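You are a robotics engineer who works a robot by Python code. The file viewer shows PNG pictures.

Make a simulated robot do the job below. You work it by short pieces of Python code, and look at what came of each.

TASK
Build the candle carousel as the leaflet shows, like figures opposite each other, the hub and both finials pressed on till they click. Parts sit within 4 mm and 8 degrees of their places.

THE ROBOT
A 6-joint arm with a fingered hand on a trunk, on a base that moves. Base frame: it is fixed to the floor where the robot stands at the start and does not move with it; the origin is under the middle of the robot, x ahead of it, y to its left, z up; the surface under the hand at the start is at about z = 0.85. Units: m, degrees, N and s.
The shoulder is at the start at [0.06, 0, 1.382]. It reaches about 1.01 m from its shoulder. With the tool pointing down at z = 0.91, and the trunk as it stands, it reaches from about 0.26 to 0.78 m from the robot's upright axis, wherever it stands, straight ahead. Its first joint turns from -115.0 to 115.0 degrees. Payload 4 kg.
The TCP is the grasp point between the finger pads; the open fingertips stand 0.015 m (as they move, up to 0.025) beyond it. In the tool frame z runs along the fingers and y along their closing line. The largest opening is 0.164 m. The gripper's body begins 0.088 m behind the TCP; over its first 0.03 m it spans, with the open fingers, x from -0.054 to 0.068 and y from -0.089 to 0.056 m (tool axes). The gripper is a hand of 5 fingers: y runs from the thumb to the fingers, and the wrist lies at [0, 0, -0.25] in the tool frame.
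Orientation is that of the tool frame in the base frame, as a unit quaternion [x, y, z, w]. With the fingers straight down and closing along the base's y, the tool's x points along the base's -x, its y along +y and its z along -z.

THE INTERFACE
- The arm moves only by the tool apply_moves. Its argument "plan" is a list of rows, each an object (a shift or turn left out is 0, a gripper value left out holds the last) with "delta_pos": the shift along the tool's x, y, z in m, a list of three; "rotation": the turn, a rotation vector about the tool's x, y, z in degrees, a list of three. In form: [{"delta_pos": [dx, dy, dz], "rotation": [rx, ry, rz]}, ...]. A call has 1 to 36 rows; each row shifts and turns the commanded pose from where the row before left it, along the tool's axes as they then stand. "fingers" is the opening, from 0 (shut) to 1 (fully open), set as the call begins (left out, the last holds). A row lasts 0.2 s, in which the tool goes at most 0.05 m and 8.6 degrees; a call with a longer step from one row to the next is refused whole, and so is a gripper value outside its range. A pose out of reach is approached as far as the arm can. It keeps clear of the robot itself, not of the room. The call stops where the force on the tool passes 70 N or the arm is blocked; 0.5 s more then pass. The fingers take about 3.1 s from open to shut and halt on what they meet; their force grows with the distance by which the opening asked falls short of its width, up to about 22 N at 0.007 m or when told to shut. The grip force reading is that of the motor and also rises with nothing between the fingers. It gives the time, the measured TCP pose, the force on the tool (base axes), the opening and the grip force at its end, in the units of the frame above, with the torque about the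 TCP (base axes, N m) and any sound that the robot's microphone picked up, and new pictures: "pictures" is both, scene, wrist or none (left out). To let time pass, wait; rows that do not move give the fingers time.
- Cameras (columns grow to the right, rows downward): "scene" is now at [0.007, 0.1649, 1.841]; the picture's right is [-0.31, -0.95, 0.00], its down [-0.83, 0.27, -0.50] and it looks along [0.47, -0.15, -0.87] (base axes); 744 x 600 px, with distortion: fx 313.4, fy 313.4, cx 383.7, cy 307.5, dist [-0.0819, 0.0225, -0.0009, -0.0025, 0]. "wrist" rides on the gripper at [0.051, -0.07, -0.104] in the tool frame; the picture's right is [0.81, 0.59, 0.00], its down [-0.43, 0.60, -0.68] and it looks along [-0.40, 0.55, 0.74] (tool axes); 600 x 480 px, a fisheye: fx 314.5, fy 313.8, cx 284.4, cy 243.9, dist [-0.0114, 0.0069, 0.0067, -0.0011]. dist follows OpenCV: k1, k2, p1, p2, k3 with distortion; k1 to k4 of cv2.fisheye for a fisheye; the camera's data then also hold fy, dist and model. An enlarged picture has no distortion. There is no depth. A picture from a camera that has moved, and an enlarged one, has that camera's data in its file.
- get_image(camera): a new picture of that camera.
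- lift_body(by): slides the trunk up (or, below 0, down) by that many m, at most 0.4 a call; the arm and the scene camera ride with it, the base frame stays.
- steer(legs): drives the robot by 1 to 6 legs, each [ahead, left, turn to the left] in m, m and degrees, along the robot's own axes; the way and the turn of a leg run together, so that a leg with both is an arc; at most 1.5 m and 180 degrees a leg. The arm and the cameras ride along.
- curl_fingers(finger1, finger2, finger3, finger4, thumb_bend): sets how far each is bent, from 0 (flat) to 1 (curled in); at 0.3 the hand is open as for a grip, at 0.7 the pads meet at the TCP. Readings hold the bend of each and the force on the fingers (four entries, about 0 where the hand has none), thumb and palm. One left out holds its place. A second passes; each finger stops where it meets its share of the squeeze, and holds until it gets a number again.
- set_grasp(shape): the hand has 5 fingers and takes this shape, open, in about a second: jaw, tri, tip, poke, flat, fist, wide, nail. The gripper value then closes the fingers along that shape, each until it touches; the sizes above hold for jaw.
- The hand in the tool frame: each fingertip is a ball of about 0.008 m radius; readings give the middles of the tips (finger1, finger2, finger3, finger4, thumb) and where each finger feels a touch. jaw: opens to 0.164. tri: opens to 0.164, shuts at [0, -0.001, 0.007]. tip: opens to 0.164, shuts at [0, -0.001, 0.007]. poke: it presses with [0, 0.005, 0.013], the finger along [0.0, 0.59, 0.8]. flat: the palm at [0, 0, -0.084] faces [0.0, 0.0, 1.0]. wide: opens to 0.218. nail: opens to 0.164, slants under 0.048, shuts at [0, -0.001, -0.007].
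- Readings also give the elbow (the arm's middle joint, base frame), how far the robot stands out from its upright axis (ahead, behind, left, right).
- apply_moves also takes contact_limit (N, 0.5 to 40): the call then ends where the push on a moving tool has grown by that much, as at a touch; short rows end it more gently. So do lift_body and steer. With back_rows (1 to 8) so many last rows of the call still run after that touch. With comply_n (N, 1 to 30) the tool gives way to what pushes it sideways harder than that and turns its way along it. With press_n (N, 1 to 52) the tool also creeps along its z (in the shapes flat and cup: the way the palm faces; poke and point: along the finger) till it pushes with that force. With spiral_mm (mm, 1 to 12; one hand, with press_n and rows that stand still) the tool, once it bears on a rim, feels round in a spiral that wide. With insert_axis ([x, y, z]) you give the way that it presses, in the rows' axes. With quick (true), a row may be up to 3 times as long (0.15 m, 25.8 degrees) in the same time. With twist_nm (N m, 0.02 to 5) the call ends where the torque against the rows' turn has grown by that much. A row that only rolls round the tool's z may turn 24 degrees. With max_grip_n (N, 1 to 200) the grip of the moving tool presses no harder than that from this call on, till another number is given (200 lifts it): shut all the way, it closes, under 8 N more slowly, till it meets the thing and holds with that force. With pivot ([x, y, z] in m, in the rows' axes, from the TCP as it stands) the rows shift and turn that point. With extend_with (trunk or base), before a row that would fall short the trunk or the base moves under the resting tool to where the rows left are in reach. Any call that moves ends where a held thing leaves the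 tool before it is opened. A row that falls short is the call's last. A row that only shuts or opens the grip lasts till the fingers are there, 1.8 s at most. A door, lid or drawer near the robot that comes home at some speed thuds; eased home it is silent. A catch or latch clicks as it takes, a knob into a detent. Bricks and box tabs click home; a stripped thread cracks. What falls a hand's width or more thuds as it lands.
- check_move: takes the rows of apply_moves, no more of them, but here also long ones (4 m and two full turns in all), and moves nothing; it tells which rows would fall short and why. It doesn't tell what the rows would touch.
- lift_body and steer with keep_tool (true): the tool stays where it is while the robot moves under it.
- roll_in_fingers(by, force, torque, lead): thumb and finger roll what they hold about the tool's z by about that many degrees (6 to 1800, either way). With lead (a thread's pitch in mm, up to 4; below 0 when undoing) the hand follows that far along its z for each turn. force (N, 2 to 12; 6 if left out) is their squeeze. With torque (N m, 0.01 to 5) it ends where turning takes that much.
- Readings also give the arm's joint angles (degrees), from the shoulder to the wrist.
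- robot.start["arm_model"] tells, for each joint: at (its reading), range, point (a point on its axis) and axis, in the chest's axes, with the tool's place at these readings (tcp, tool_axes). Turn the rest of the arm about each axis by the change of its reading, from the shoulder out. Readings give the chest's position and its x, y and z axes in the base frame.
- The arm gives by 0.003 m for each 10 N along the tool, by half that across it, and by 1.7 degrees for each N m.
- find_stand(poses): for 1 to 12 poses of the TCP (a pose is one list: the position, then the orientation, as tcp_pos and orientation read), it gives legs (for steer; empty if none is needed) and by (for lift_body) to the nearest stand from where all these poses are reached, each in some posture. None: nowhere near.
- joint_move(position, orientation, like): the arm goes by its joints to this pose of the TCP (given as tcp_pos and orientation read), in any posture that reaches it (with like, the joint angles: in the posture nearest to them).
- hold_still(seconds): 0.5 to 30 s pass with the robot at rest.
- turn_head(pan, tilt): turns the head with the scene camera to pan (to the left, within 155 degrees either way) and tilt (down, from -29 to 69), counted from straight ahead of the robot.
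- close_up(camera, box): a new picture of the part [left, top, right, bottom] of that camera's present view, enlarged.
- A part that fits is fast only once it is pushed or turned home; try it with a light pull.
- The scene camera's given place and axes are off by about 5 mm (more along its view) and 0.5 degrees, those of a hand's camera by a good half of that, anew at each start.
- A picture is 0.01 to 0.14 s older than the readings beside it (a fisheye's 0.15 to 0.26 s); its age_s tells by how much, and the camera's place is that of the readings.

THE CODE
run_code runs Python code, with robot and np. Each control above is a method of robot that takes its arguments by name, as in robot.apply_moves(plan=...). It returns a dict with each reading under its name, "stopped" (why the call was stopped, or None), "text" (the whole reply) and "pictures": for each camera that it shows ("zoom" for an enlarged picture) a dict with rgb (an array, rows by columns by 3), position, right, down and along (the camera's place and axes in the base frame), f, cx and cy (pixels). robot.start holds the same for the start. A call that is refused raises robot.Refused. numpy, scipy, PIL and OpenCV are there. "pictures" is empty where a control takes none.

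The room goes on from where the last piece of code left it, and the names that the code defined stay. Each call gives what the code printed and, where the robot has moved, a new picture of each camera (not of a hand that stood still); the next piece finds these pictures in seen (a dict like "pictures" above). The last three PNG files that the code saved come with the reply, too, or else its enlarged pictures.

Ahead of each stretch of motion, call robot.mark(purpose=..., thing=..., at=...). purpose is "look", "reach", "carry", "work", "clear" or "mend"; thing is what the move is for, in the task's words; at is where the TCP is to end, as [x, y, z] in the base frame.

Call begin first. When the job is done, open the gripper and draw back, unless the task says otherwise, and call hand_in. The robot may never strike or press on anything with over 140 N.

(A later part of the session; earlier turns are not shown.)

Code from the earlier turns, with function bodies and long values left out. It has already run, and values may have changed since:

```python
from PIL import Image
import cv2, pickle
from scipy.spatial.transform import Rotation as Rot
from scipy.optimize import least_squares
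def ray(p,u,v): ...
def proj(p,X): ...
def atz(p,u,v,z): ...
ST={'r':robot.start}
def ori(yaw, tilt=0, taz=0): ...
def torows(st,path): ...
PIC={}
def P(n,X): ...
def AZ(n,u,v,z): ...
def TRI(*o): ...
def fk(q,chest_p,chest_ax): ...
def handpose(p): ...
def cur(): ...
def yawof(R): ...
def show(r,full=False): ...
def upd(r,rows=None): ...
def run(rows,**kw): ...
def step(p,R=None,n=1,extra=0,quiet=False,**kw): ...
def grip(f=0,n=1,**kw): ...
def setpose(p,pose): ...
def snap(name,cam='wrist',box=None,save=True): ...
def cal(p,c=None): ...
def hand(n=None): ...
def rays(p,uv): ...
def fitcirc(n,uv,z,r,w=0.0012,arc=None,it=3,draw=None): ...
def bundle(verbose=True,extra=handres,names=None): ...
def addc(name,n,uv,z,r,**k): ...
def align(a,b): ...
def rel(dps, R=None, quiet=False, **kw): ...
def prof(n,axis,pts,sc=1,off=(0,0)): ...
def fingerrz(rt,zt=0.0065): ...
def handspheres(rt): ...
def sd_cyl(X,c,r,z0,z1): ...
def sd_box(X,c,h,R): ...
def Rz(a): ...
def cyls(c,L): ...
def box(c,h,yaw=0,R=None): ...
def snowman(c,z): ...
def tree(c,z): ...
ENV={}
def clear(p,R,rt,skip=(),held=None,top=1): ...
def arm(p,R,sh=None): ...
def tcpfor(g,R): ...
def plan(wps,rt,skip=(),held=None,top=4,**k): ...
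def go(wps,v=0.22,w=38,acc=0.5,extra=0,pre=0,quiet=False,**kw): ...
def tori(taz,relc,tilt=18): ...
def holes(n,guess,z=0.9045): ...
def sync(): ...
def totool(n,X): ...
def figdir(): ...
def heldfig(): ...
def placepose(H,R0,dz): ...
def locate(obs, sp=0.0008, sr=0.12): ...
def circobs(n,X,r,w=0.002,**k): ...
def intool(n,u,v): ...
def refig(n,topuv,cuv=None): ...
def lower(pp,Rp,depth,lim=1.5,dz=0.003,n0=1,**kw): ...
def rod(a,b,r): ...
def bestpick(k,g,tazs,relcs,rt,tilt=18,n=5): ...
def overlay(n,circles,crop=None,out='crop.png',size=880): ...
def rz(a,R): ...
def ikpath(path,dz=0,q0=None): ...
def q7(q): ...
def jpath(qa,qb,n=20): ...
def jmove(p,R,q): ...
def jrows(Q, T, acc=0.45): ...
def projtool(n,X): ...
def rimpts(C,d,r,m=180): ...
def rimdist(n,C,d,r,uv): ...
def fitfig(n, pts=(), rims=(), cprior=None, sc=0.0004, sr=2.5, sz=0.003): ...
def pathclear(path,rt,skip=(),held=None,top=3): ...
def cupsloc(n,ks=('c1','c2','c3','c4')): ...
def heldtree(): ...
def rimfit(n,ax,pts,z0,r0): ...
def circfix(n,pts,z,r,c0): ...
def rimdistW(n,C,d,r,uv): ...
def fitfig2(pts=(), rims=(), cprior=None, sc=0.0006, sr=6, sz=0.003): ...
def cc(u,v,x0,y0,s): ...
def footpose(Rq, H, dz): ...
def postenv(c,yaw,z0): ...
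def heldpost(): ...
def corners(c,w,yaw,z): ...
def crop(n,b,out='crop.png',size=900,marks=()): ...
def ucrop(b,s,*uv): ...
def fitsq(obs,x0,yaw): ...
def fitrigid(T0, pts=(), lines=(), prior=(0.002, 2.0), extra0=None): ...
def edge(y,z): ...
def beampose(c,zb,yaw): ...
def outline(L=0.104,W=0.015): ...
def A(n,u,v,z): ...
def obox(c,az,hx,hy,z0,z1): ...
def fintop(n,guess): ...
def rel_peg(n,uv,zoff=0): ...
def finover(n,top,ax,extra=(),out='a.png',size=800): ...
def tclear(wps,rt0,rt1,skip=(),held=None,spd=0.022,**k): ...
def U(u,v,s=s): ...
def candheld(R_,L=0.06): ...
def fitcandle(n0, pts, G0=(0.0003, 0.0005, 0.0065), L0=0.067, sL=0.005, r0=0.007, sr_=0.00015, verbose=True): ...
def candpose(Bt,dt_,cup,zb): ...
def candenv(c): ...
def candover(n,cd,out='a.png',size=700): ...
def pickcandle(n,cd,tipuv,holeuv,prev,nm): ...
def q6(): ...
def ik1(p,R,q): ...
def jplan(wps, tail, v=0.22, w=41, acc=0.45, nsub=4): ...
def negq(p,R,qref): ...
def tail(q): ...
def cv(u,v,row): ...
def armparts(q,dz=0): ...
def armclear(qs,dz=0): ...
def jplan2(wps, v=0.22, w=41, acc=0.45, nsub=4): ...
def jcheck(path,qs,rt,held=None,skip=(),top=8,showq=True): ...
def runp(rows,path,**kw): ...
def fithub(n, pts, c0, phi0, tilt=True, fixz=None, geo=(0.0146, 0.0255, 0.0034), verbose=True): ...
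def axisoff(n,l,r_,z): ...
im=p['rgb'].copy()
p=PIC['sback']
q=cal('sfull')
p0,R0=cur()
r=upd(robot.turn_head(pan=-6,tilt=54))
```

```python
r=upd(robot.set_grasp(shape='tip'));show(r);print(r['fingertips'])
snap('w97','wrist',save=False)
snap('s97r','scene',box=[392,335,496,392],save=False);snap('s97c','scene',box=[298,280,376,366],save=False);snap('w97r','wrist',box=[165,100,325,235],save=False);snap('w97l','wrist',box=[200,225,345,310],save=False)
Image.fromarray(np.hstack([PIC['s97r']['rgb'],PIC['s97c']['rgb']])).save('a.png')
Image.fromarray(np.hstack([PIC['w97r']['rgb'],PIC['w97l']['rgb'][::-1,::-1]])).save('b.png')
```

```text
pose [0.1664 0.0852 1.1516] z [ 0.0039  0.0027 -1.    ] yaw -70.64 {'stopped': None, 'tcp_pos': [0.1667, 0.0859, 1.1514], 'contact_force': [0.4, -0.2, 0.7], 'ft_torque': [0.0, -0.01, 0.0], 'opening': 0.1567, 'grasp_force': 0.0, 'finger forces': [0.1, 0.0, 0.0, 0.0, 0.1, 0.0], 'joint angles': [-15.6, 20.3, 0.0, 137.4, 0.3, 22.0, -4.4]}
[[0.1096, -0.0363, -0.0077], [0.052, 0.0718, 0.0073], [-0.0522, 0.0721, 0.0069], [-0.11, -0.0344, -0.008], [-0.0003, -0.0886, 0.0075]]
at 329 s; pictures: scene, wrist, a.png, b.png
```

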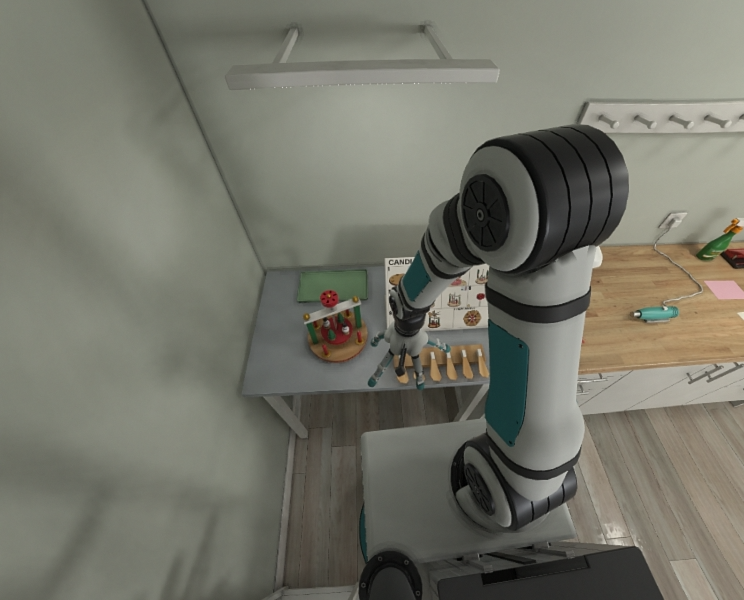

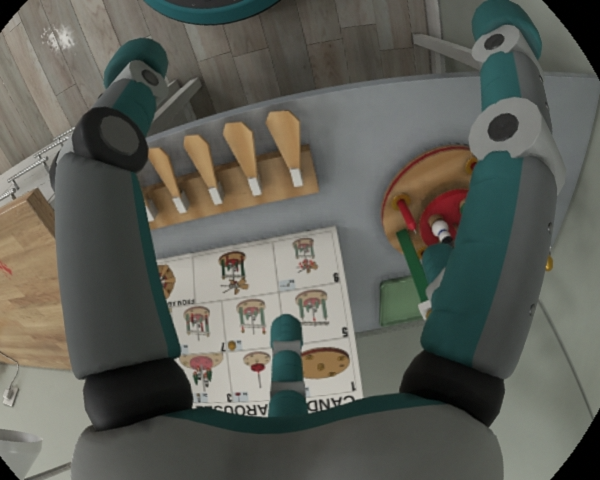

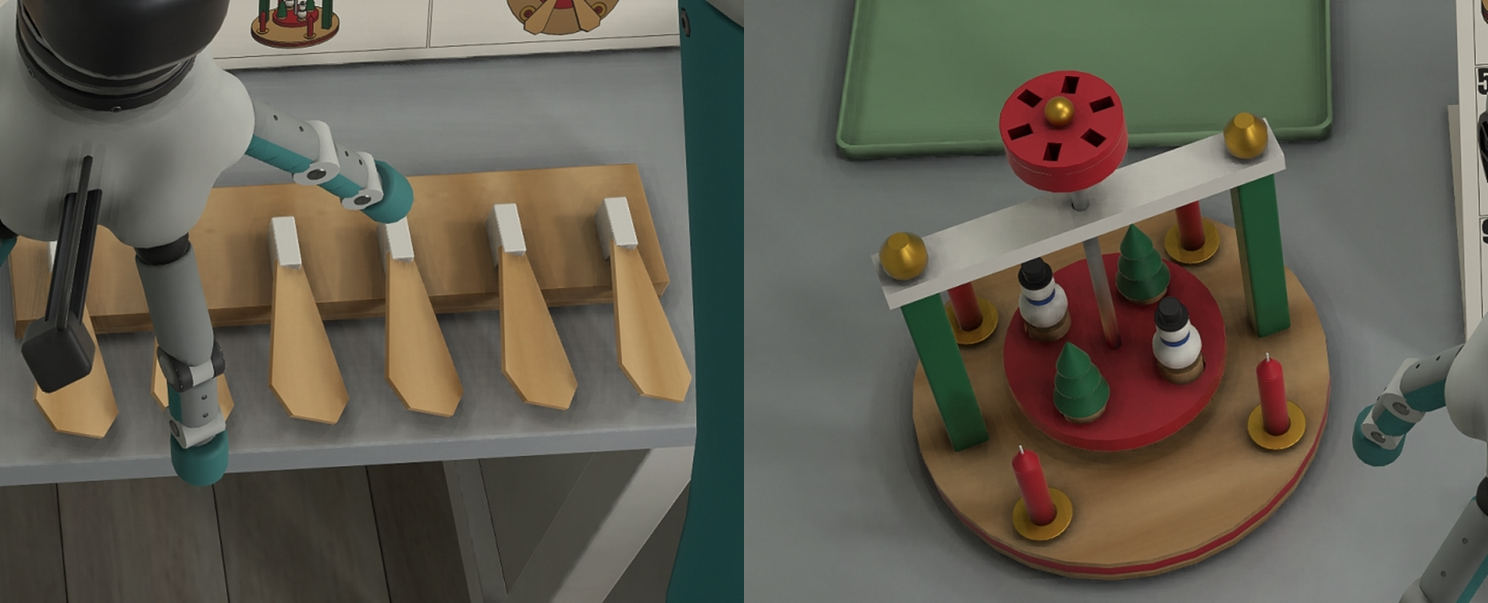

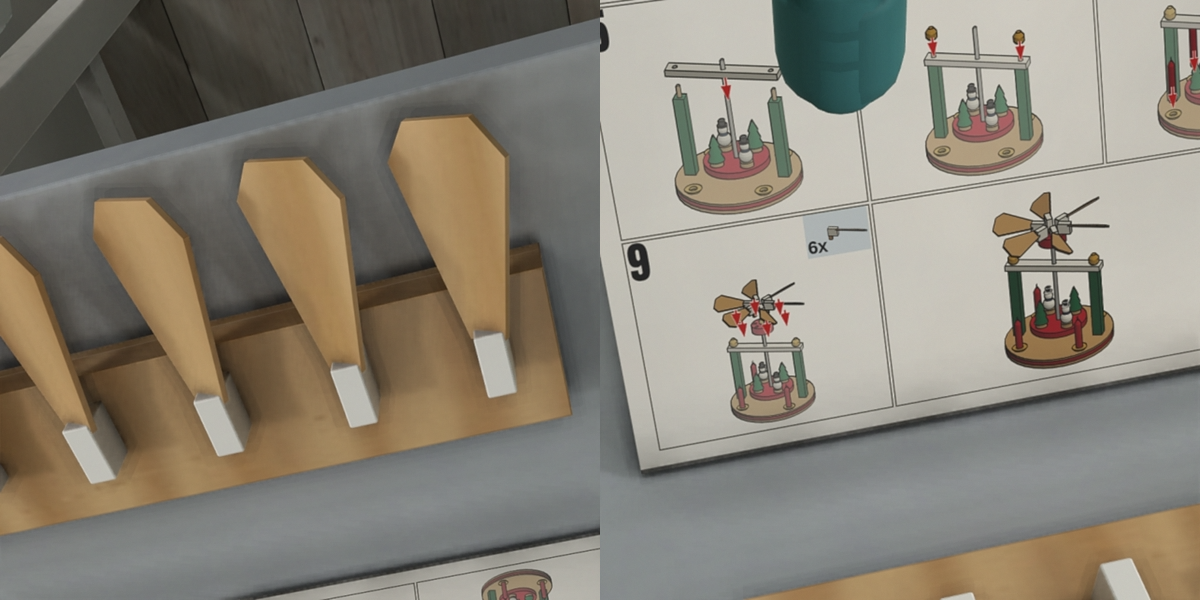

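```python
snap('w97i','wrist',box=[275,268,303,290],save=False);Image.fromarray(PIC['w97i']['rgb'][::-1,::-1]).save('a.png')
tops={0:[(474,336),(503,333),(517,391),(488,397)],1:[(331,368),(359,364),(378,423),(350,428)],2:[(194,399),(220,395),(246,451),(218,457)],3:[(63,429),(87,425),(117,480),(92,484)]}
for k,c in tops.items():
    X=np.array([AZ('w97r',u,v,0.8925) for u,v in c]);ax=(X[0]+X[1]-X[2]-X[3])/2;print('wrist',k,X.mean(0),np.linalg.norm(ax),np.linalg.norm(X[0]-X[1]),np.degrees(np.arctan2(ax[1],ax[0])))
st={2:[(272,217),(294,216),(301,264),(279,266)],4:[(494,205),(516,204),(526,251),(504,253)],5:[(604,198),(626,197),(637,244),(615,246)]}
for k,c in st.items():
    X=np.array([AZ('s97r',u,v,0.8925) for u,v in c]);print('scene',k,X.mean(0))
for nm,a,b in[('tip L',(471,115),(47,135)),('shoulder L',(508,156),(76,134)),('shoulder R',(390,157),(165,215)),('tip R',(402,118),(97,186))]:print(nm,TRI(('w97r',*a),('w66r',*b)))
hp_=[(305,83),(321,75),(337,76),(330,93),(352,101),(368,96),(370,104),(350,112),(343,129),(362,140),(354,148),(338,137),(304,143),(316,144),(314,159),(300,159),(286,124),(287,133),(266,140),(264,131)]
snap('s97h','scene',box=[318,287,342,309])
```

```text
wrist 0 [0.2938 0.0651 0.8925] 0.027418710871721524 0.01122317827003052 176.56746038748105
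wrist 1 [0.2913 0.007  0.8925] 0.02855151633592625 0.011281010871665876 175.2444833378937
wrist 2 [ 0.2885 -0.0511  0.8925] 0.02862362253088715 0.010896892458675067 175.56890238504587
wrist 3 [ 0.2859 -0.1094  0.8925] 0.02878784577543981 0.010492371199029368 174.8967198259097
scene 2 [ 0.2888 -0.052   0.8925]
scene 4 [ 0.2832 -0.1677  0.8925]
scene 5 [ 0.2809 -0.2253  0.8925]
tip L (array([0.2008, 0.081 , 0.8916]), [0.0008, 0.0008])
shoulder L (array([0.2148, 0.0894, 0.8992]), [0.0012, 0.0012])
shoulder R (array([0.214 , 0.0464, 0.8703]), [0.0019, 0.0019])
tip R (array([0.1999, 0.0563, 0.8771]), [0.0013, 0.0013])
at 329 s; pictures: a.png, s97h.png
```

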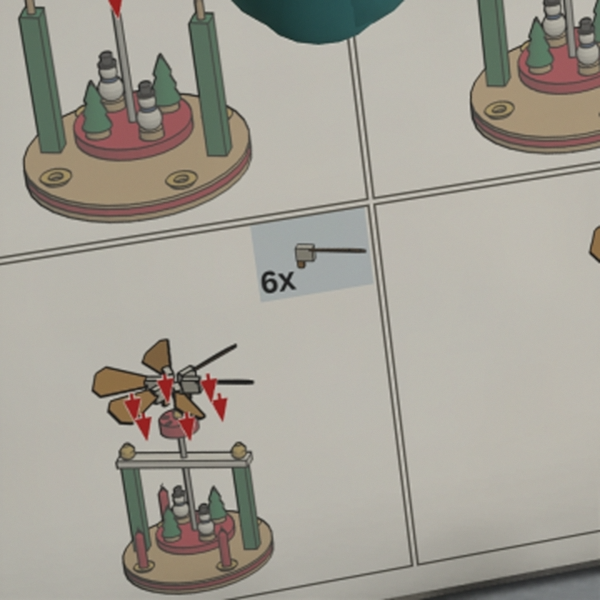

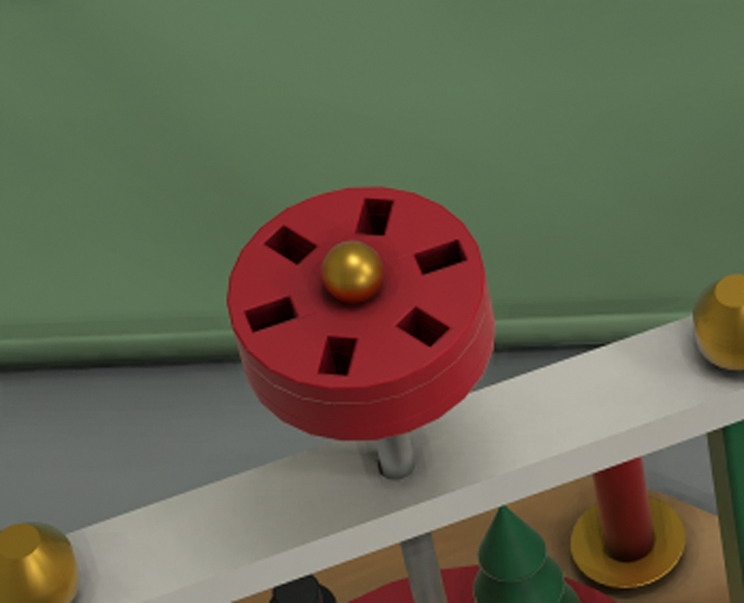

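```python
BLc=[np.array([0.2938-0.00262*k,0.0648-0.0581*k,0.8925]) for k in range(6)]
def bladepts():
    # spheres in the blade frame: x outward, y left of it, z up, origin on the block's top centre
    S=[[x,0,z,0.0058] for x in np.linspace(-0.0095,0.0095,4) for z in(-0.0055,-0.011,-0.0165)]+[[-0.009,0,-0.028,0.005]]
    t=np.radians(35)
    for x in np.arange(0.012,0.0941,0.004):
        hw=np.interp(x,[0.012,0.08,0.094],[0.008,0.026,0.015])
        for s in np.linspace(-1,1,max(3,int(hw/0.0025))):S.append([x,-s*(hw-0.0015)*np.cos(t),-0.008+s*(hw-0.0015)*np.sin(t),0.002])
    return np.array(S)
BP=bladepts()
def bladeenv(c,az):
    X=Rot.from_euler('z',az,degrees=True).apply(BP[:,:3])+c
    return lambda Y:(np.linalg.norm(Y[:,None]-X[None],axis=2)-BP[:,3]).min(1)
for k in range(6):ENV['blade%d'%k]=bladeenv(BLc[k],177)
ENV['rack']=obox((0.296,-0.08),-2.6,0.035,0.17,0.85,0.8705)
HT=np.array([0.4326,0.2903,1.1032])
ENV['hub']=cyls(HT,[(0.029,1.083,1.1035),(0.0065,1.1,1.115)])
X=Rot.from_euler('z',177,degrees=True).apply(BP[:,:3])+BLc[0]
crop('w97r',(300,80,600,420),size=600,marks=[(X,(255,0,0))])
def gpose(c,az,g,along=0.001,dz=-0.007):
    # hand pose that grips the block (top centre c, vane toward az); g=1: thumb right of the vane, g=2: left
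    R=ori(az-360 if g==1 else az-180);u=np.array([np.cos(np.radians(az)),np.sin(np.radians(az)),0])
    return np.array(c)+u*along+[0,0,dz]-R.apply([0,-0.0014,0.0065]),R
RO=np.array([0.117,0.0205,0.0205,0.117,0.0205]);RG=np.array([0.094,0.0125,0.0125,0.094,0.0125])
pk,Rk=gpose(BLc[0],177,1);print(pk,clear(pk,Rk,RO,top=4),clear(pk,Rk,RG,top=4,skip=('blade0',)))
S=handspheres(RG);S=S[(S[:,4]==0)|(S[:,4]==3)];print('outer fingers vs own vane',clear(pk,Rk,S,top=2))
wps=[(np.r_[0.25,0.072,1.02],ori(-150)),(pk+[0,0,0.07],Rk),(pk+[0,0,0.034],Rk,0.08)]
path,qs=jplan2(wps);rows=jcheck(path,qs,RO);rows=jcheck(path,qs,np.array([0.117,0.05,0.05,0.117,0.05]),showq=False)
```

```text
[0.2927 0.0635 0.892 ] [(2.3, 'blade0', 2), (6.0, 'rack', 1), (8.8, 'blade1', 2), (22.5, 'table', 1)] [(6.0, 'rack', 1), (15.7, 'blade1', 2), (22.5, 'table', 1), (37.6, 'leaflet', 0)]
outer fingers vs own vane [(-4.0, 'blade0', 3), (22.7, 'table', 0)]
[[-16, 21, 137, 0, 22, -3], [-15, 26, 134, 0, 20, 8], [-14, 31, 131, 0, 18, 23], [-13, 37, 127, 0, 16, 38], [-12, 42, 122, 0, 15, 54], [-11, 48, 118, 0, 15, 69], [-10, 53, 112, 0, 15, 83], [-9, 58, 107, 0, 15, 97], [-9, 63, 103, 0, 14, 101], [-9, 65, 101, 0, 14, 102]]
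clearance [(22.4, 'blade0', 1, 19), (31.2, 'blade1', 2, 19), (40.0, 'rack', 4, 19), (46.5, 'leaflet', 0, 19), (56.5, 'table', 4, 19), (73.4, 'blade2', 2, 19), (87.4, 'candle_c4', 0, 13), (100.2, 'beam', 0, 13)]
arm to lamp (0.253, 15, 0, array([0.152, 0.043, 1.583]))
19 rows; max 8.2 0.018 every row is in reach
clearance [(17.7, 'blade1', 2, 19), (30.7, 'blade0', 3, 19), (40.0, 'rack', 1, 19), (46.5, 'leaflet', 0, 19), (51.5, 'blade2', 2, 19), (56.5, 'table', 4, 19), (87.4, 'candle_c4', 0, 13), (100.2, 'beam', 0, 13)]
arm to lamp (0.253, 15, 0, array([0.152, 0.043, 1.583]))
19 rows; max 8.2 0.018 every row is in reach
at 329 s; pictures: scene, wrist, crop.png
```

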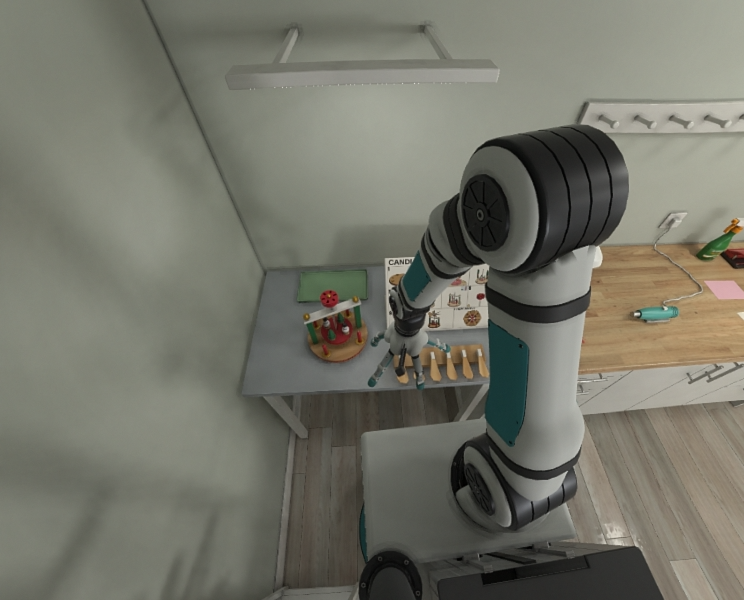

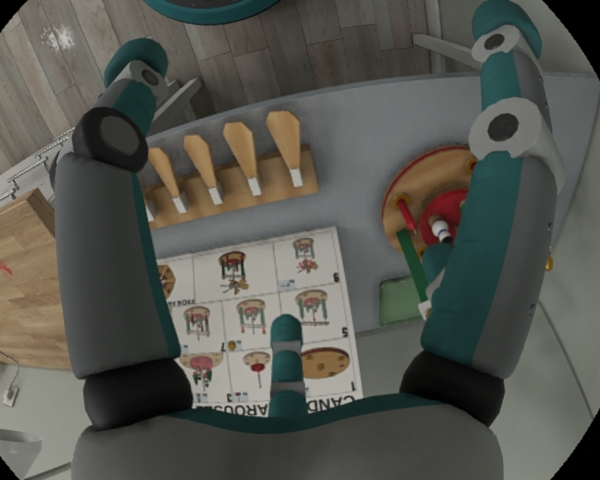

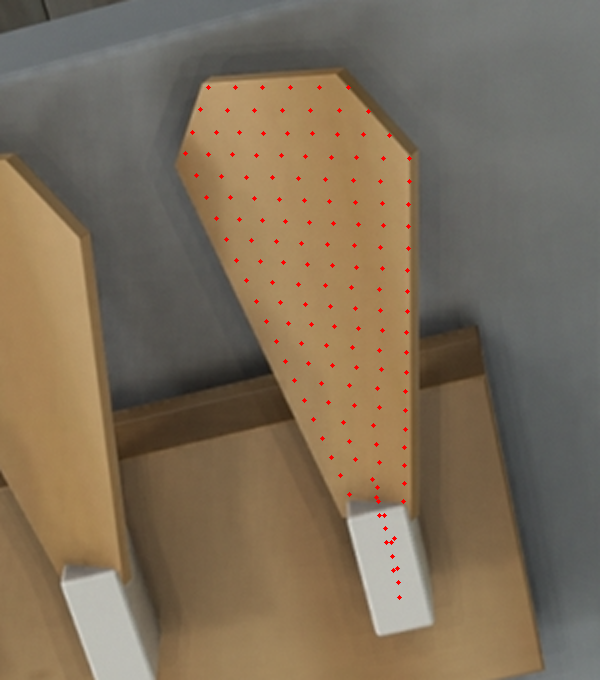

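```python
robot.mark(purpose='reach',thing='blade',at=[float(x) for x in pk])
r=runp(rows,path,fingers=0.145,max_grip_n=200);print(r['fingertips'])
snap('w98','wrist',save=False);snap('w98z','wrist',box=[238,130,338,230])
```

```text
pose [0.2925 0.0624 0.9256] z [-0.0023 -0.0008 -1.    ] yaw 176.97 {'stopped': None, 'tcp_pos': [0.292, 0.0614, 0.9258], 'contact_force': [0.4, 0.2, -0.5], 'ft_torque': [0.01, 0.0, 0.0], 'opening': 0.0241, 'grasp_force': 0.1, 'finger forces': [0.0, 0.0, 0.0, 0.0, 0.1, 0.1], 'joint angles': [-9.1, 64.5, 0.0, 101.9, 0.3, 13.6, 101.5]}
err [-0.2553 -1.0407 -0.3673] [-0.0449  0.134  -0.025 ]
[[0.109, -0.0342, -0.0072], [0.0113, 0.0164, 0.0053], [-0.0114, 0.0169, 0.0067], [-0.1116, -0.0361, -0.0104], [0.0, -0.0203, 0.0065]]
at 334 s; pictures: scene, wrist, w98z.png
```

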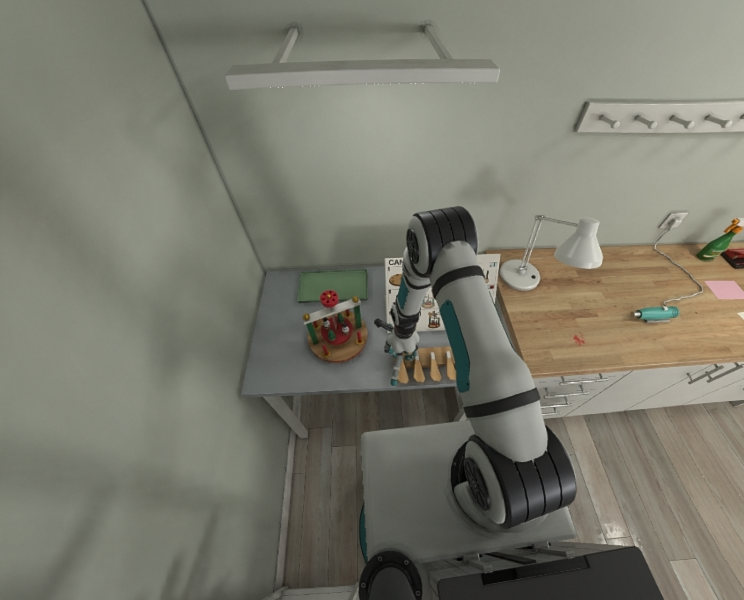

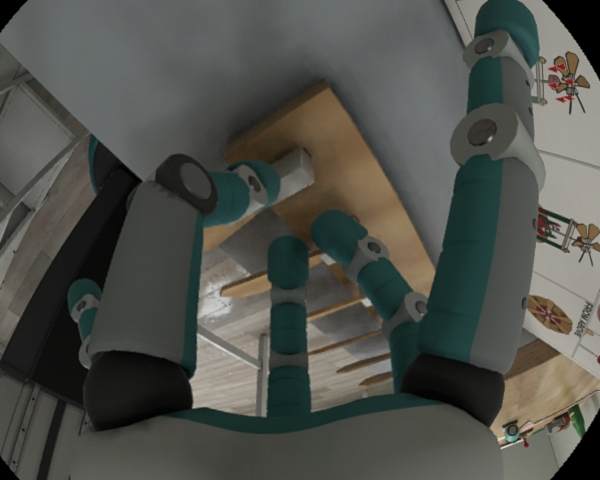

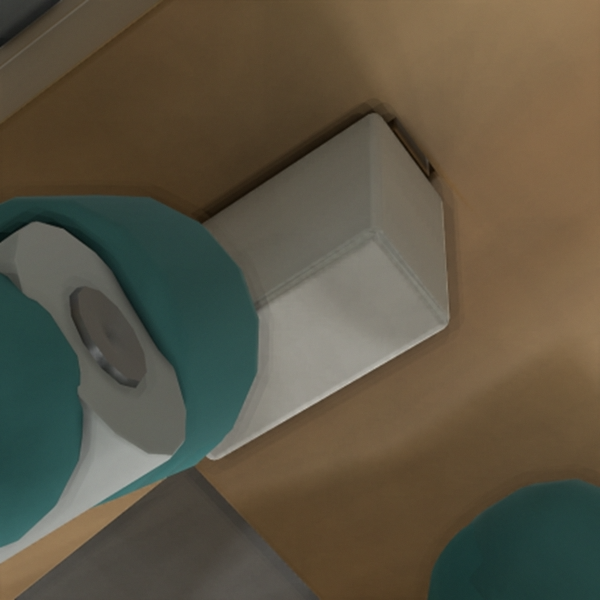

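```python
BD=[0.028,0.011,0.022]
def bpt(code,D):
    # code: (sx,sy,sz) with sx=+1 outer end, sy=+1 left, sz=0 top, -1 bottom
    return np.array([code[0]*D[0]/2,code[1]*D[1]/2,code[2]*D[2]])
def fitblock(obs,c0,az0,sz=0.0005,st=0.3,dims=False,extra=(),verbose=True,prior=None):
    # obs: (pic,code,u,v) corners, or (pic,(code1,code2),u,v) points on edges; extra: (pic,xyz in blade frame,u,v)
    def pose(x):return x[:3],Rot.from_euler('z',x[3])*Rot.from_rotvec([x[4],x[5],0])
    RR=[(k,)+tuple(ray(cal(n),u,v))+(0.00012 if PIC[n]['cam']=='wrist' else 0.0006,) for n,k,u,v in obs]
    RE=[(np.array(k),)+tuple(ray(cal(n),u,v))+(0.0003 if PIC[n]['cam']=='wrist' else 0.0008,) for n,k,u,v in extra]
    def f(x):
        c,R=pose(x);D=x[6:9] if dims else BD;out=[]
        for k,o,e,sg in RR:
            if isinstance(k[0],tuple):
                a=c+R.apply(bpt(k[0],D));b=c+R.apply(bpt(k[1],D));nn=np.cross(b-a,e);out.append((a-o)@nn/np.linalg.norm(nn)/sg)
            else:
                w=c+R.apply(bpt(k,D))-o;out+=list((w-e*(w@e))/sg)
        for k,o,e,sg in RE:
            w=c+R.apply(k)-o;out+=list((w-e*(w@e))/sg)
        out+=[(x[2]-c0[2])/sz,x[4]/np.radians(st),x[5]/np.radians(st)]
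        if prior is not None: out+=list(prior(c,R))
        if dims: out+=list((x[6:9]-BD)/0.002)
        return np.array(out)
    x0=np.r_[c0,np.radians(az0),0,0]; x0=np.r_[x0,BD] if dims else x0
    s=least_squares(f,x0,x_scale=[.001]*3+[.01]*3+[.001]*(3*dims),loss='soft_l1',f_scale=2);c,R=pose(s.x)
    if verbose:print('block',c,'az,roll,pitch',np.degrees(s.x[3:6]).round(2),s.x[6:],'res',np.round(s.fun,1),'sd',np.round(np.sqrt(np.diag(np.linalg.inv(s.jac.T@s.jac)))[:6]*[1e3,1e3,1e3,57,57,57],2))
    return c,R
obs=[('w98z',(-1,-1,0),376,229),('w98z',(-1,1,0),450,324),('w98z',(1,1,0),213,463),('w98z',(-1,-1,-1),373,111),('w98z',(-1,1,-1),443,198),('w98z',((-1,-1,-1),(1,-1,-1)),205,220),('w98z',((-1,-1,0),(1,-1,0)),258,303),('w98z',((-1,1,0),(1,1,0)),330,395)]
c,Rb=fitblock(obs,BLc[0],177,dims=True)
```

```text
block [0.2927 0.0637 0.8925] az,roll,pitch [177.04   0.19   1.48] [0.0265 0.0115 0.0222] res [ 1.4 -0.4 -0.2  0.4 -0.1 -0.  -0.1 -0.4  0.2  0.4  0.9 -0.5 -3.9  0.6  0.7  0.4  0.2 -0.2  0.   0.6  4.9 -0.7  0.3  0.1] sd [0.22 0.26 0.5  0.38 0.3  0.46]
at 334 s; pictures: none, as the robot has not moved
```

```python
c,Rb=fitblock(obs,BLc[0],177,dims=True,st=3)
BD=[0.0268,0.0114,0.0222]
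c,Rb=fitblock(obs,BLc[0],177,st=3)
pk,Rk=gpose(c,177,1);print(pk,cur()[0])
go([(pk+[0,0,0.017],Rk,0.08),(pk,Rk,0.07)],acc=0.3)
snap('w99z','wrist',box=[238,150,338,250])
```

```text
block [0.2925 0.0637 0.8925] az,roll,pitch [177.84  -0.87   3.07] [0.0268 0.0116 0.0212] res [-0.4 -0.1  0.2  0.3 -0.1 -0.  -0.   0.  -0.   1.4  0.9 -0.7 -1.2 -0.2  0.4  0.6  0.3 -0.4 -0.  -0.3  1.  -0.6  0.3 -0.4] sd [0.22 0.26 0.5  0.38 0.92 0.59]
block [0.2925 0.0636 0.8924] az,roll,pitch [177.72   0.26   2.56] [] res [ 0.1 -0.4  0.2  0.   0.5 -0.3 -0.9  0.2  0.3  2.4  0.2 -0.7 -0.9  0.7 -0.1  1.5  0.8 -0.7 -0.1  0.1  0.9] sd [0.14 0.2  0.39 0.29 0.29 0.34]
[0.2914 0.0623 0.8919] [0.2925 0.0624 0.9256]
pose [0.2924 0.0618 0.8918] z [-0.0007 -0.0003 -1.    ] yaw 176.95 {'stopped': None, 'tcp_pos': [0.293, 0.0604, 0.8914], 'contact_force': [-0.5, -0.5, 0.2], 'ft_torque': [-0.01, -0.01, 0.0], 'opening': 0.0241, 'grasp_force': 0.1, 'finger forces': [0.0, 0.0, 0.1, 0.0, 0.1, 0.1], 'joint angles': [-8.9, 69.7, 0.0, 98.2, 0.4, 12.2, 101.3]}
  err mm [ 1.029  -0.4528 -0.1285] deg [-0.0181  0.0388 -0.046 ]
at 335 s; pictures: scene, wrist, w99z.png
```

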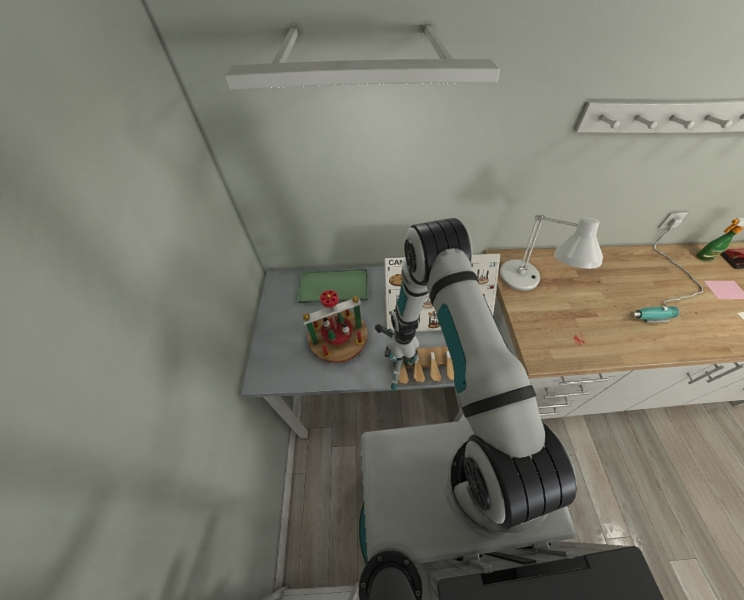

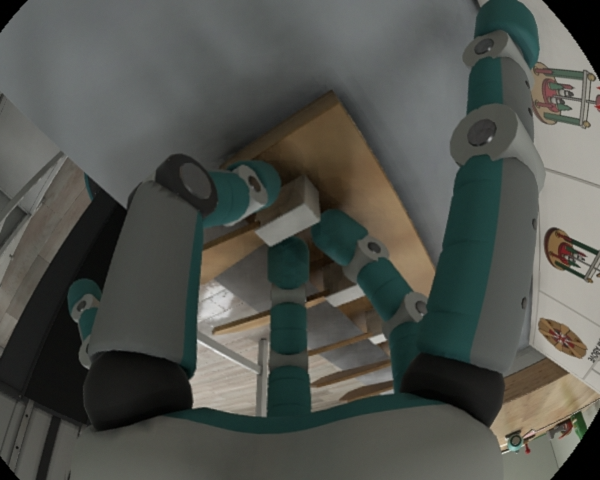

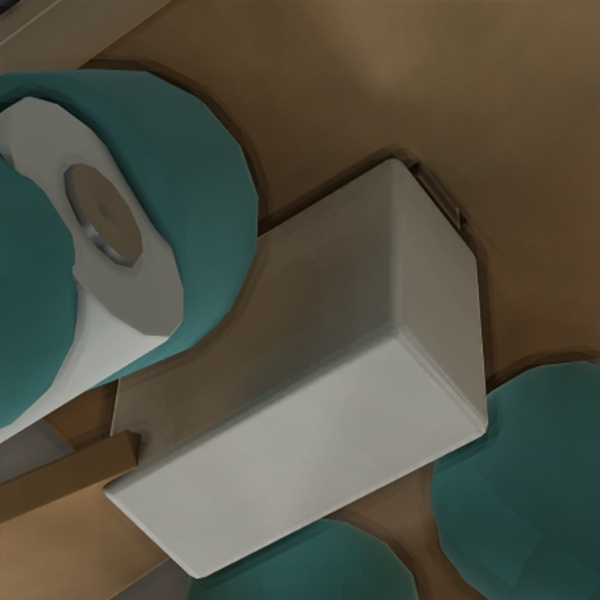

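```python
obs=[('w99z',(-1,-1,0),397,322),('w99z',(-1,1,0),490,431),('w99z',(1,1,0),200,580),('w99z',(1,-1,0),101,486),('w99z',(-1,-1,-1),396,155),('w99z',(-1,1,-1),477,252),('w99z',((-1,-1,-1),(1,-1,-1)),260,235),('w99z',((1,-1,-1),(1,-1,0)),118,382)]
c,Rb=fitblock(obs,BLc[0],177,dims=True,st=3);print(totool('w99z',c)*1000)
r=grip(0.05,max_grip_n=12)
snap('w100z','wrist',box=[238,150,338,250])
```

```text
block [0.2936 0.0647 0.8925] az,roll,pitch [177.79  -0.1    3.22] [0.0267 0.0117 0.0216] res [ 0.1 -0.4  0.2 -0.   0.6 -0.4 -0.1  0.8 -0.5 -0.3 -1.   0.7  0.8  1.6 -1.  -0.9 -1.6  1.2 -0.4  0.5  0.  -0.   1.1 -0.1  0.2 -0.3] sd [0.26 0.33 0.5  0.34 0.59 0.44]
[ 0.9835 -2.8859 -0.7152]
pose [0.2928 0.0618 0.8917] z [-0.001  -0.0004 -1.    ] yaw 176.97 {'stopped': None, 'tcp_pos': [0.2931, 0.0606, 0.8913], 'contact_force': [-0.6, 0.6, -1.0], 'ft_torque': [0.06, -0.04, 0.03], 'opening': 0.0152, 'grasp_force': 11.8, 'finger forces': [0.1, 5.6, 7.0, 0.0, 10.1, 0.0], 'joint angles': [-8.9, 69.7, 0.0, 98.2, 0.5, 12.1, 101.1]}
  extra {'mean force': [0.13, 0.43, -0.04], 'touch': [None, [0.0049, 0.0055, 0.0046], [-0.006, 0.0067, 0.0056], None, [0.0003, -0.0078, 0.0058]]}
  tips [[0.1035, -0.0344, -0.0036], [0.007, 0.0101, 0.0047], [-0.0064, 0.0115, 0.0052], [-0.1039, -0.0342, -0.0042], [0.0003, -0.0133, 0.0059]]
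at 336 s; pictures: scene, wrist, w100z.png
```

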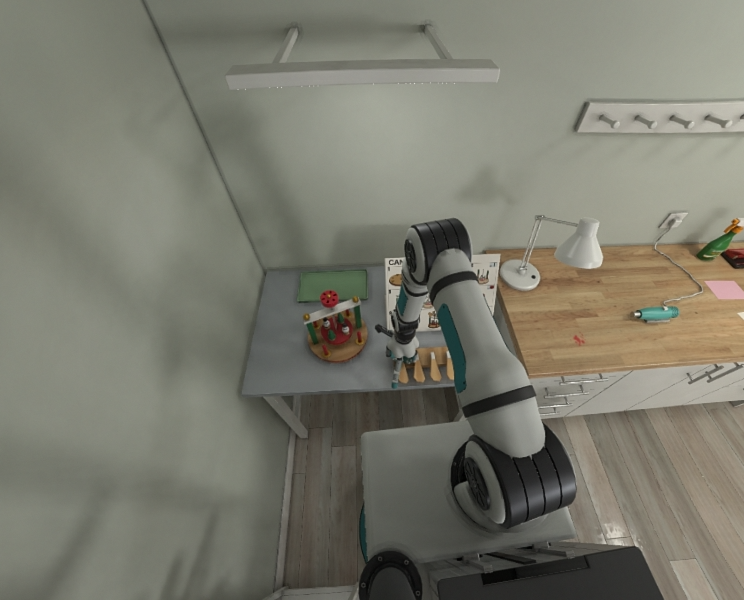

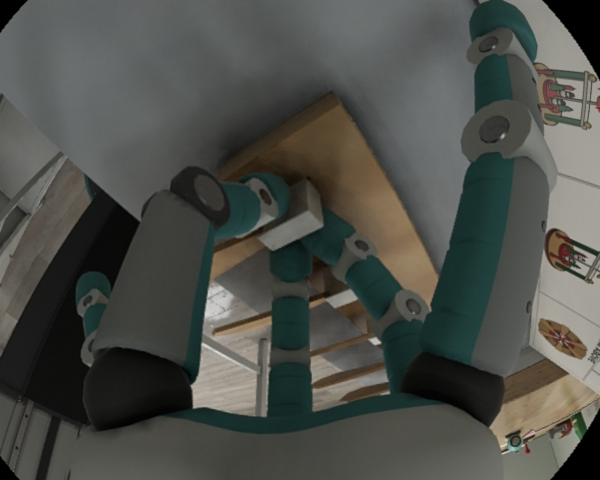

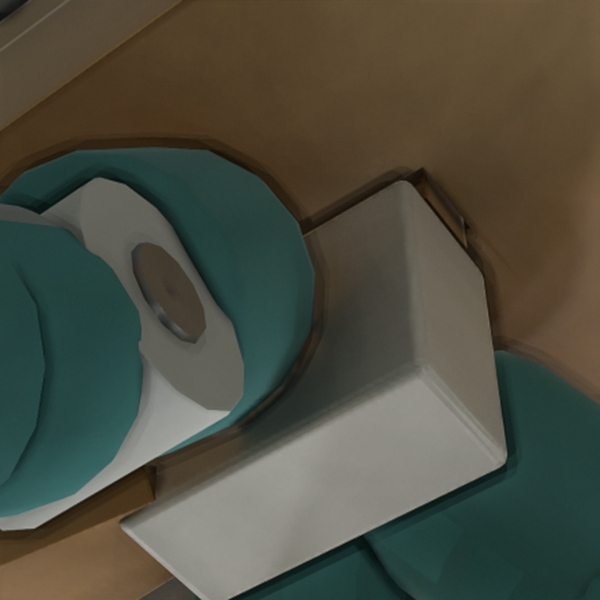

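```python
def hubscene(n,cs,z=1.1032):
    X=np.array([AZ(n,u,v,z)[:2] for u,v in cs]);c=X.mean(0);a=np.degrees(np.arctan2(*(X-c).T[::-1]));ph=np.degrees(np.angle(np.exp(1j*np.radians(a*6)).mean()))/6
    print('hub',c,'phi mod 60',round(ph%60,1),np.round(np.linalg.norm(X-c,axis=1)*1000,1));return c,ph%60
hubscene('s97h',[(375,217),(441,257),(423,326),(337,356),(271,315),(290,244)])
BD=[0.0267,0.0116,0.0217]
def slotblock(al,dz=0):
    u=np.array([np.cos(np.radians(al)),np.sin(np.radians(al)),0]);return HT+u*0.0285+[0,0,BD[2]+dz]
def heldblade(g,along=0.001):
    p,R=gpose([0,0,0],0,g,along);return np.c_[R.inv().apply(BP[:,:3]-p),BP[:,3],np.full(len(BP),9)]
ENV.pop('blade0',None)
p0,R0=cur();al=168.1
pp,Rp=gpose(slotblock(al),al,1)
RG2=np.array([0.10,0.0125,0.0125,0.10,0.0125])
wps=[(p0+[0,0,0.025],R0,0.07),(p0+[0.003,0.01,0.08],R0,0.18),(np.r_[0.33,0.17,1.15],ori(-188)),(pp+[-0.01,-0.015,0.05],Rp),(pp+[0,0,0.023],Rp,0.08)]
path,qs=jplan2(wps);rows=jcheck(path,qs,RG2,held=heldblade(1))
```

```text
hub [0.4312 0.2892] phi mod 60 47.8 [19.9 20.1 19.9 20.  20.1 20.2]
[[-9, 69, 98, 0, 12, 101], [-9, 66, 101, 0, 13, 102], [-11, 57, 105, 0, 18, 104], [-15, 48, 106, 0, 26, 110], [-19, 41, 104, 0, 35, 116], [-24, 43, 93, 0, 44, 123], [-27, 50, 80, 0, 51, 129], [-28, 53, 75, 0, 51, 130]]
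clearance [(-11.3, 'rack', 9, 0), (5.2, 'table', 9, 0), (8.9, 'hub', 9, 16), (14.0, 'blade1', 9, 3), (23.7, 'shaft', 9, 16), (34.8, 'leaflet', 0, 0), (53.6, 'finB', 0, 8), (56.4, 'beam', 0, 7)]
arm to lamp (0.204, 12, 8, array([0.093, 0.126, 1.643]))
16 rows; max 1.22 0.044 every row is in reach
at 336 s; pictures: scene, wrist
```

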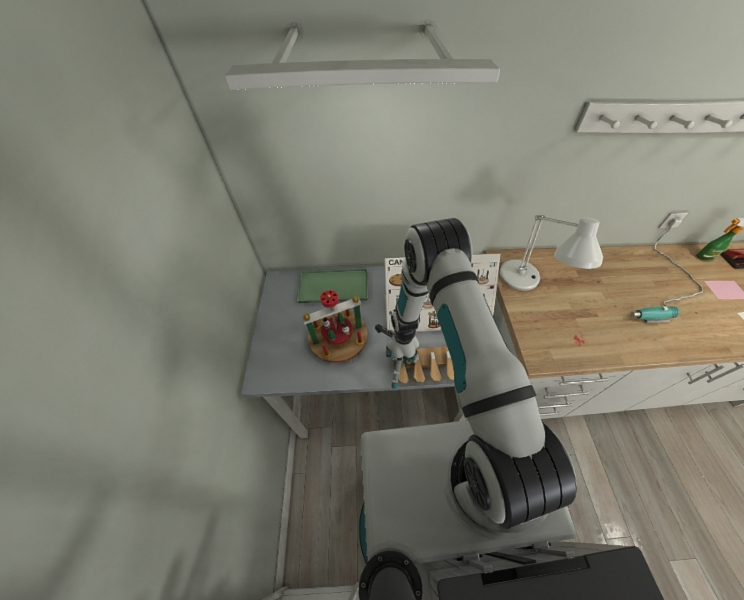

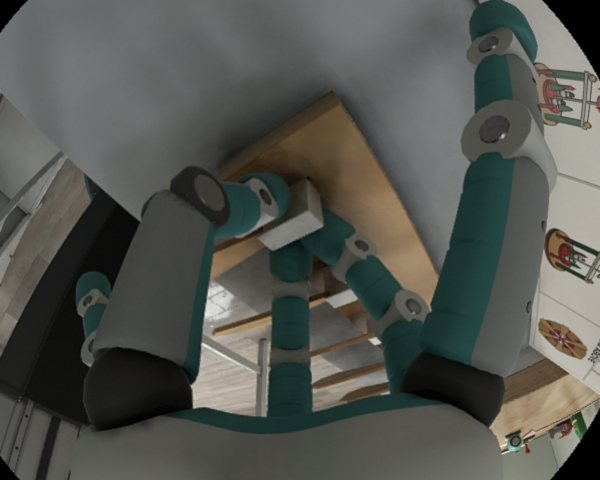

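```python
wps[-1]=(pp+[0,0,0.026],Rp,0.08);path,qs=jplan2(wps);rows=torows(cur(),path)
robot.mark(purpose='carry',thing='blade',at=[float(x) for x in pp])
r=runp(rows,path);print(r['fingertips'])
snap('w101','wrist',save=False);snap('w101z','wrist',box=[240,110,400,260])
uu=P('sfull',HT);snap('s101','scene',box=[uu[0]-18,uu[1]-14,uu[0]+22,uu[1]+26])
```

```text
pose [0.4018 0.2957 1.1516] z [-0.0027  0.0012 -1.    ] yaw 168.2 {'stopped': None, 'tcp_pos': [0.4016, 0.2959, 1.1517], 'contact_force': [-0.3, -1.1, -0.5], 'ft_torque': [-0.04, 0.0, 0.0], 'opening': 0.0144, 'grasp_force': 11.4, 'finger forces': [0.1, 5.6, 7.4, 0.4, 10.8, 0.0], 'joint angles': [-28.1, 52.9, 0.0, 75.7, 0.3, 51.2, 129.5]}
  extra {'touch': [None, [0.0057, 0.0054, 0.0033], [-0.0079, 0.0063, 0.006], [-0.0842, -0.0235, -0.0035], [-0.0002, -0.0074, 0.0063]]}
err [-1.557   0.7546  1.2722] [0.068  0.1547 0.0952]
[[0.0899, -0.0294, 0.0046], [0.007, 0.0101, 0.0047], [-0.0068, 0.0106, 0.0056], [-0.0891, -0.0287, 0.0043], [0.0003, -0.0133, 0.0059]]
at 340 s; pictures: scene, wrist, w101z.png, s101.png
```

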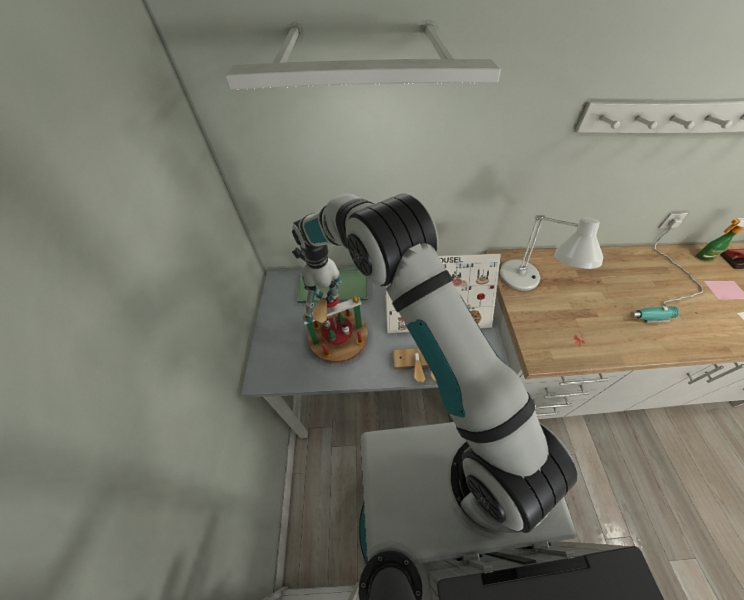

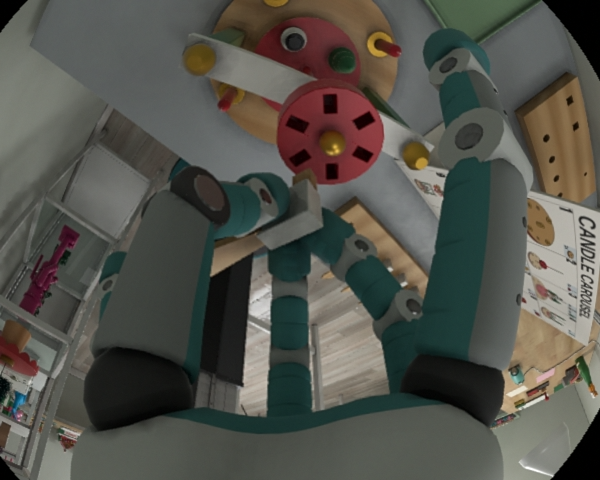

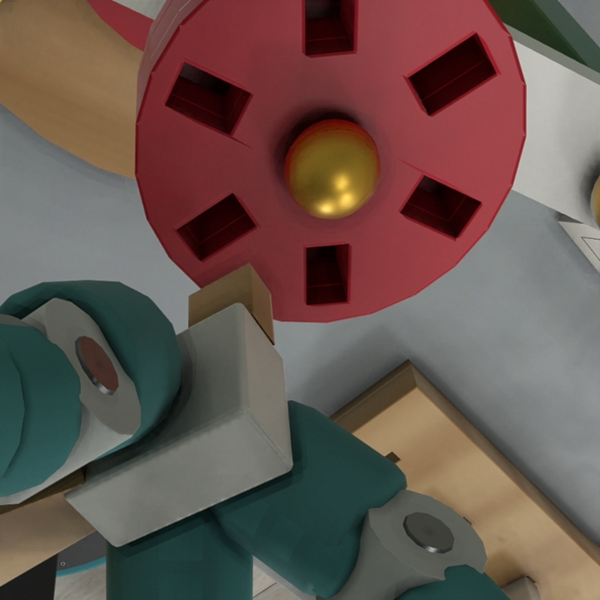

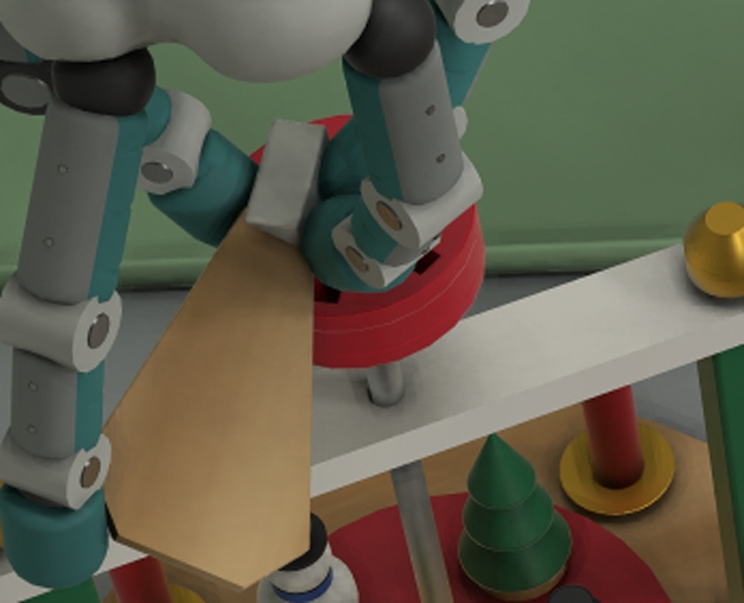

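```python
snap('w101b','wrist',box=[245,160,335,255],save=False);snap('w101h','wrist',box=[270,78,392,190],save=False)
Image.fromarray(np.hstack([PIC['w101b']['rgb'],PIC['w101h']['rgb']])).save('a.png')
```

```text
at 340 s; pictures: a.png
```

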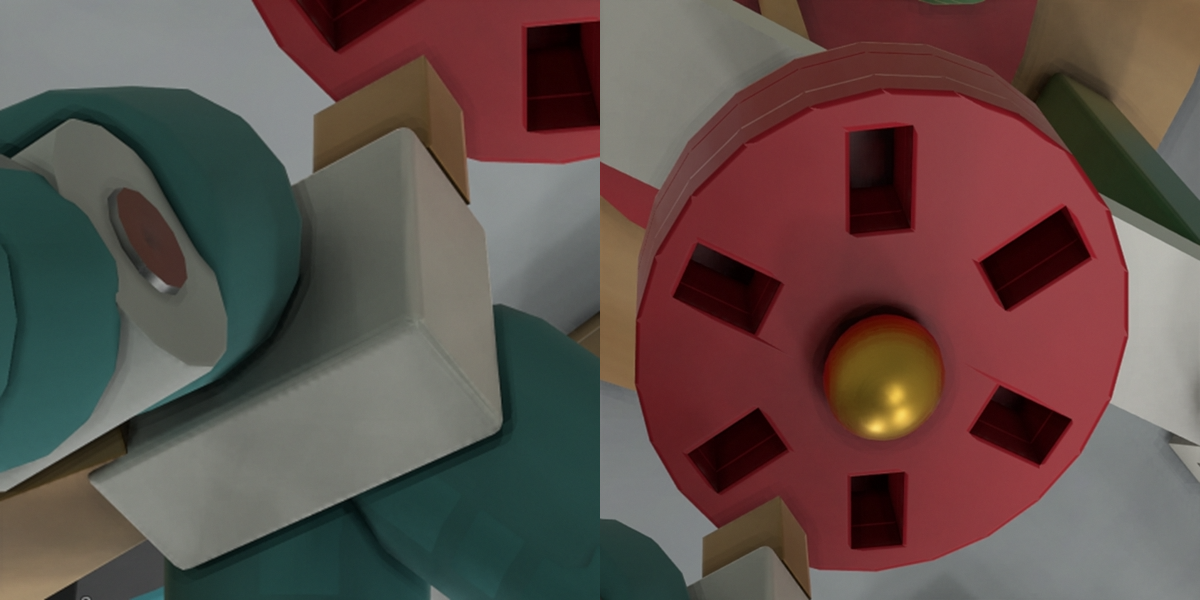

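```python
ph101=[(245,127),(315,123),(315,232),(246,236),(97,242),(183,285),(156,337),(73,297),(377,261),(464,205),(494,256),(410,311),(399,385),(472,422),(439,466),(369,429),(250,475),(307,471),(305,546),(250,549),(85,453),(159,407),(190,449),(119,494)]
hcn,Hr,hph=fithub('w101h',ph101,HT,168)
hp,hR=hand('w101b')
obs=[('w101b',(-1,-1,0),417,318),('w101b',(-1,1,0),504,427),('w101b',(1,1,0),186,571),('w101b',(1,-1,0),87,475),('w101b',(-1,-1,-1),406,124),('w101b',(-1,1,-1),484,229),('w101b',((-1,-1,-1),(1,-1,-1)),297,184)]
c,Rb=fitblock(obs,hp+[0,0,0.0025],168,sz=0.002,st=5);print('tool',totool('w101b',c)*1000,'at touch level',totool('w101b',c+Rb.apply([0,0,-0.008]))*1000)
def ften(x):
    xi,xo,w,d=x;L=BD[2]
    Q=[((xi,-w,-L-d),424,56),((xi,w,-L-d),463,110),((xo,-w,-L-d),314,115),((xi,w,-L),469,203),((xi,-w,-L),429,146)]
    return np.concatenate([P('w101b',c+Rb.apply(q))-[u,v] for q,u,v in Q])
s_=least_squares(ften,[-0.014,-0.004,0.003,0.012],x_scale=0.001);print(s_.x*1000,np.round(s_.fun,1))
```

```text
w101h hub top [0.4326 0.2923 1.1012] phi 167.82 tilt [-0.09 -0.2 ] rms px 1.92 n 24
block [0.4027 0.2964 1.1536] az,roll,pitch [166.15  -2.38   3.11] [] res [ 0.1  0.4 -0.2 -0.2  0.   0.1 -0.1  0.5 -0.2  0.2 -1.4  0.6  0.3  0.3 -0.3 -0.5 -1.   0.8 -1.3 -0.2 -0.5  0.6] sd [0.2  0.22 0.36 0.31 0.36 0.31]
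tool [ 0.7107 -0.8067 -2.0038] at touch level [ 1.1795 -1.1186  5.9764]
[-13.7082  -3.6313   3.014   12.2398] [-0.5 -0.8 -0.8  0.4  0.3  0.5  1.6  0.9  0.8  1.8]
at 340 s; pictures: none, as the robot has not moved
```

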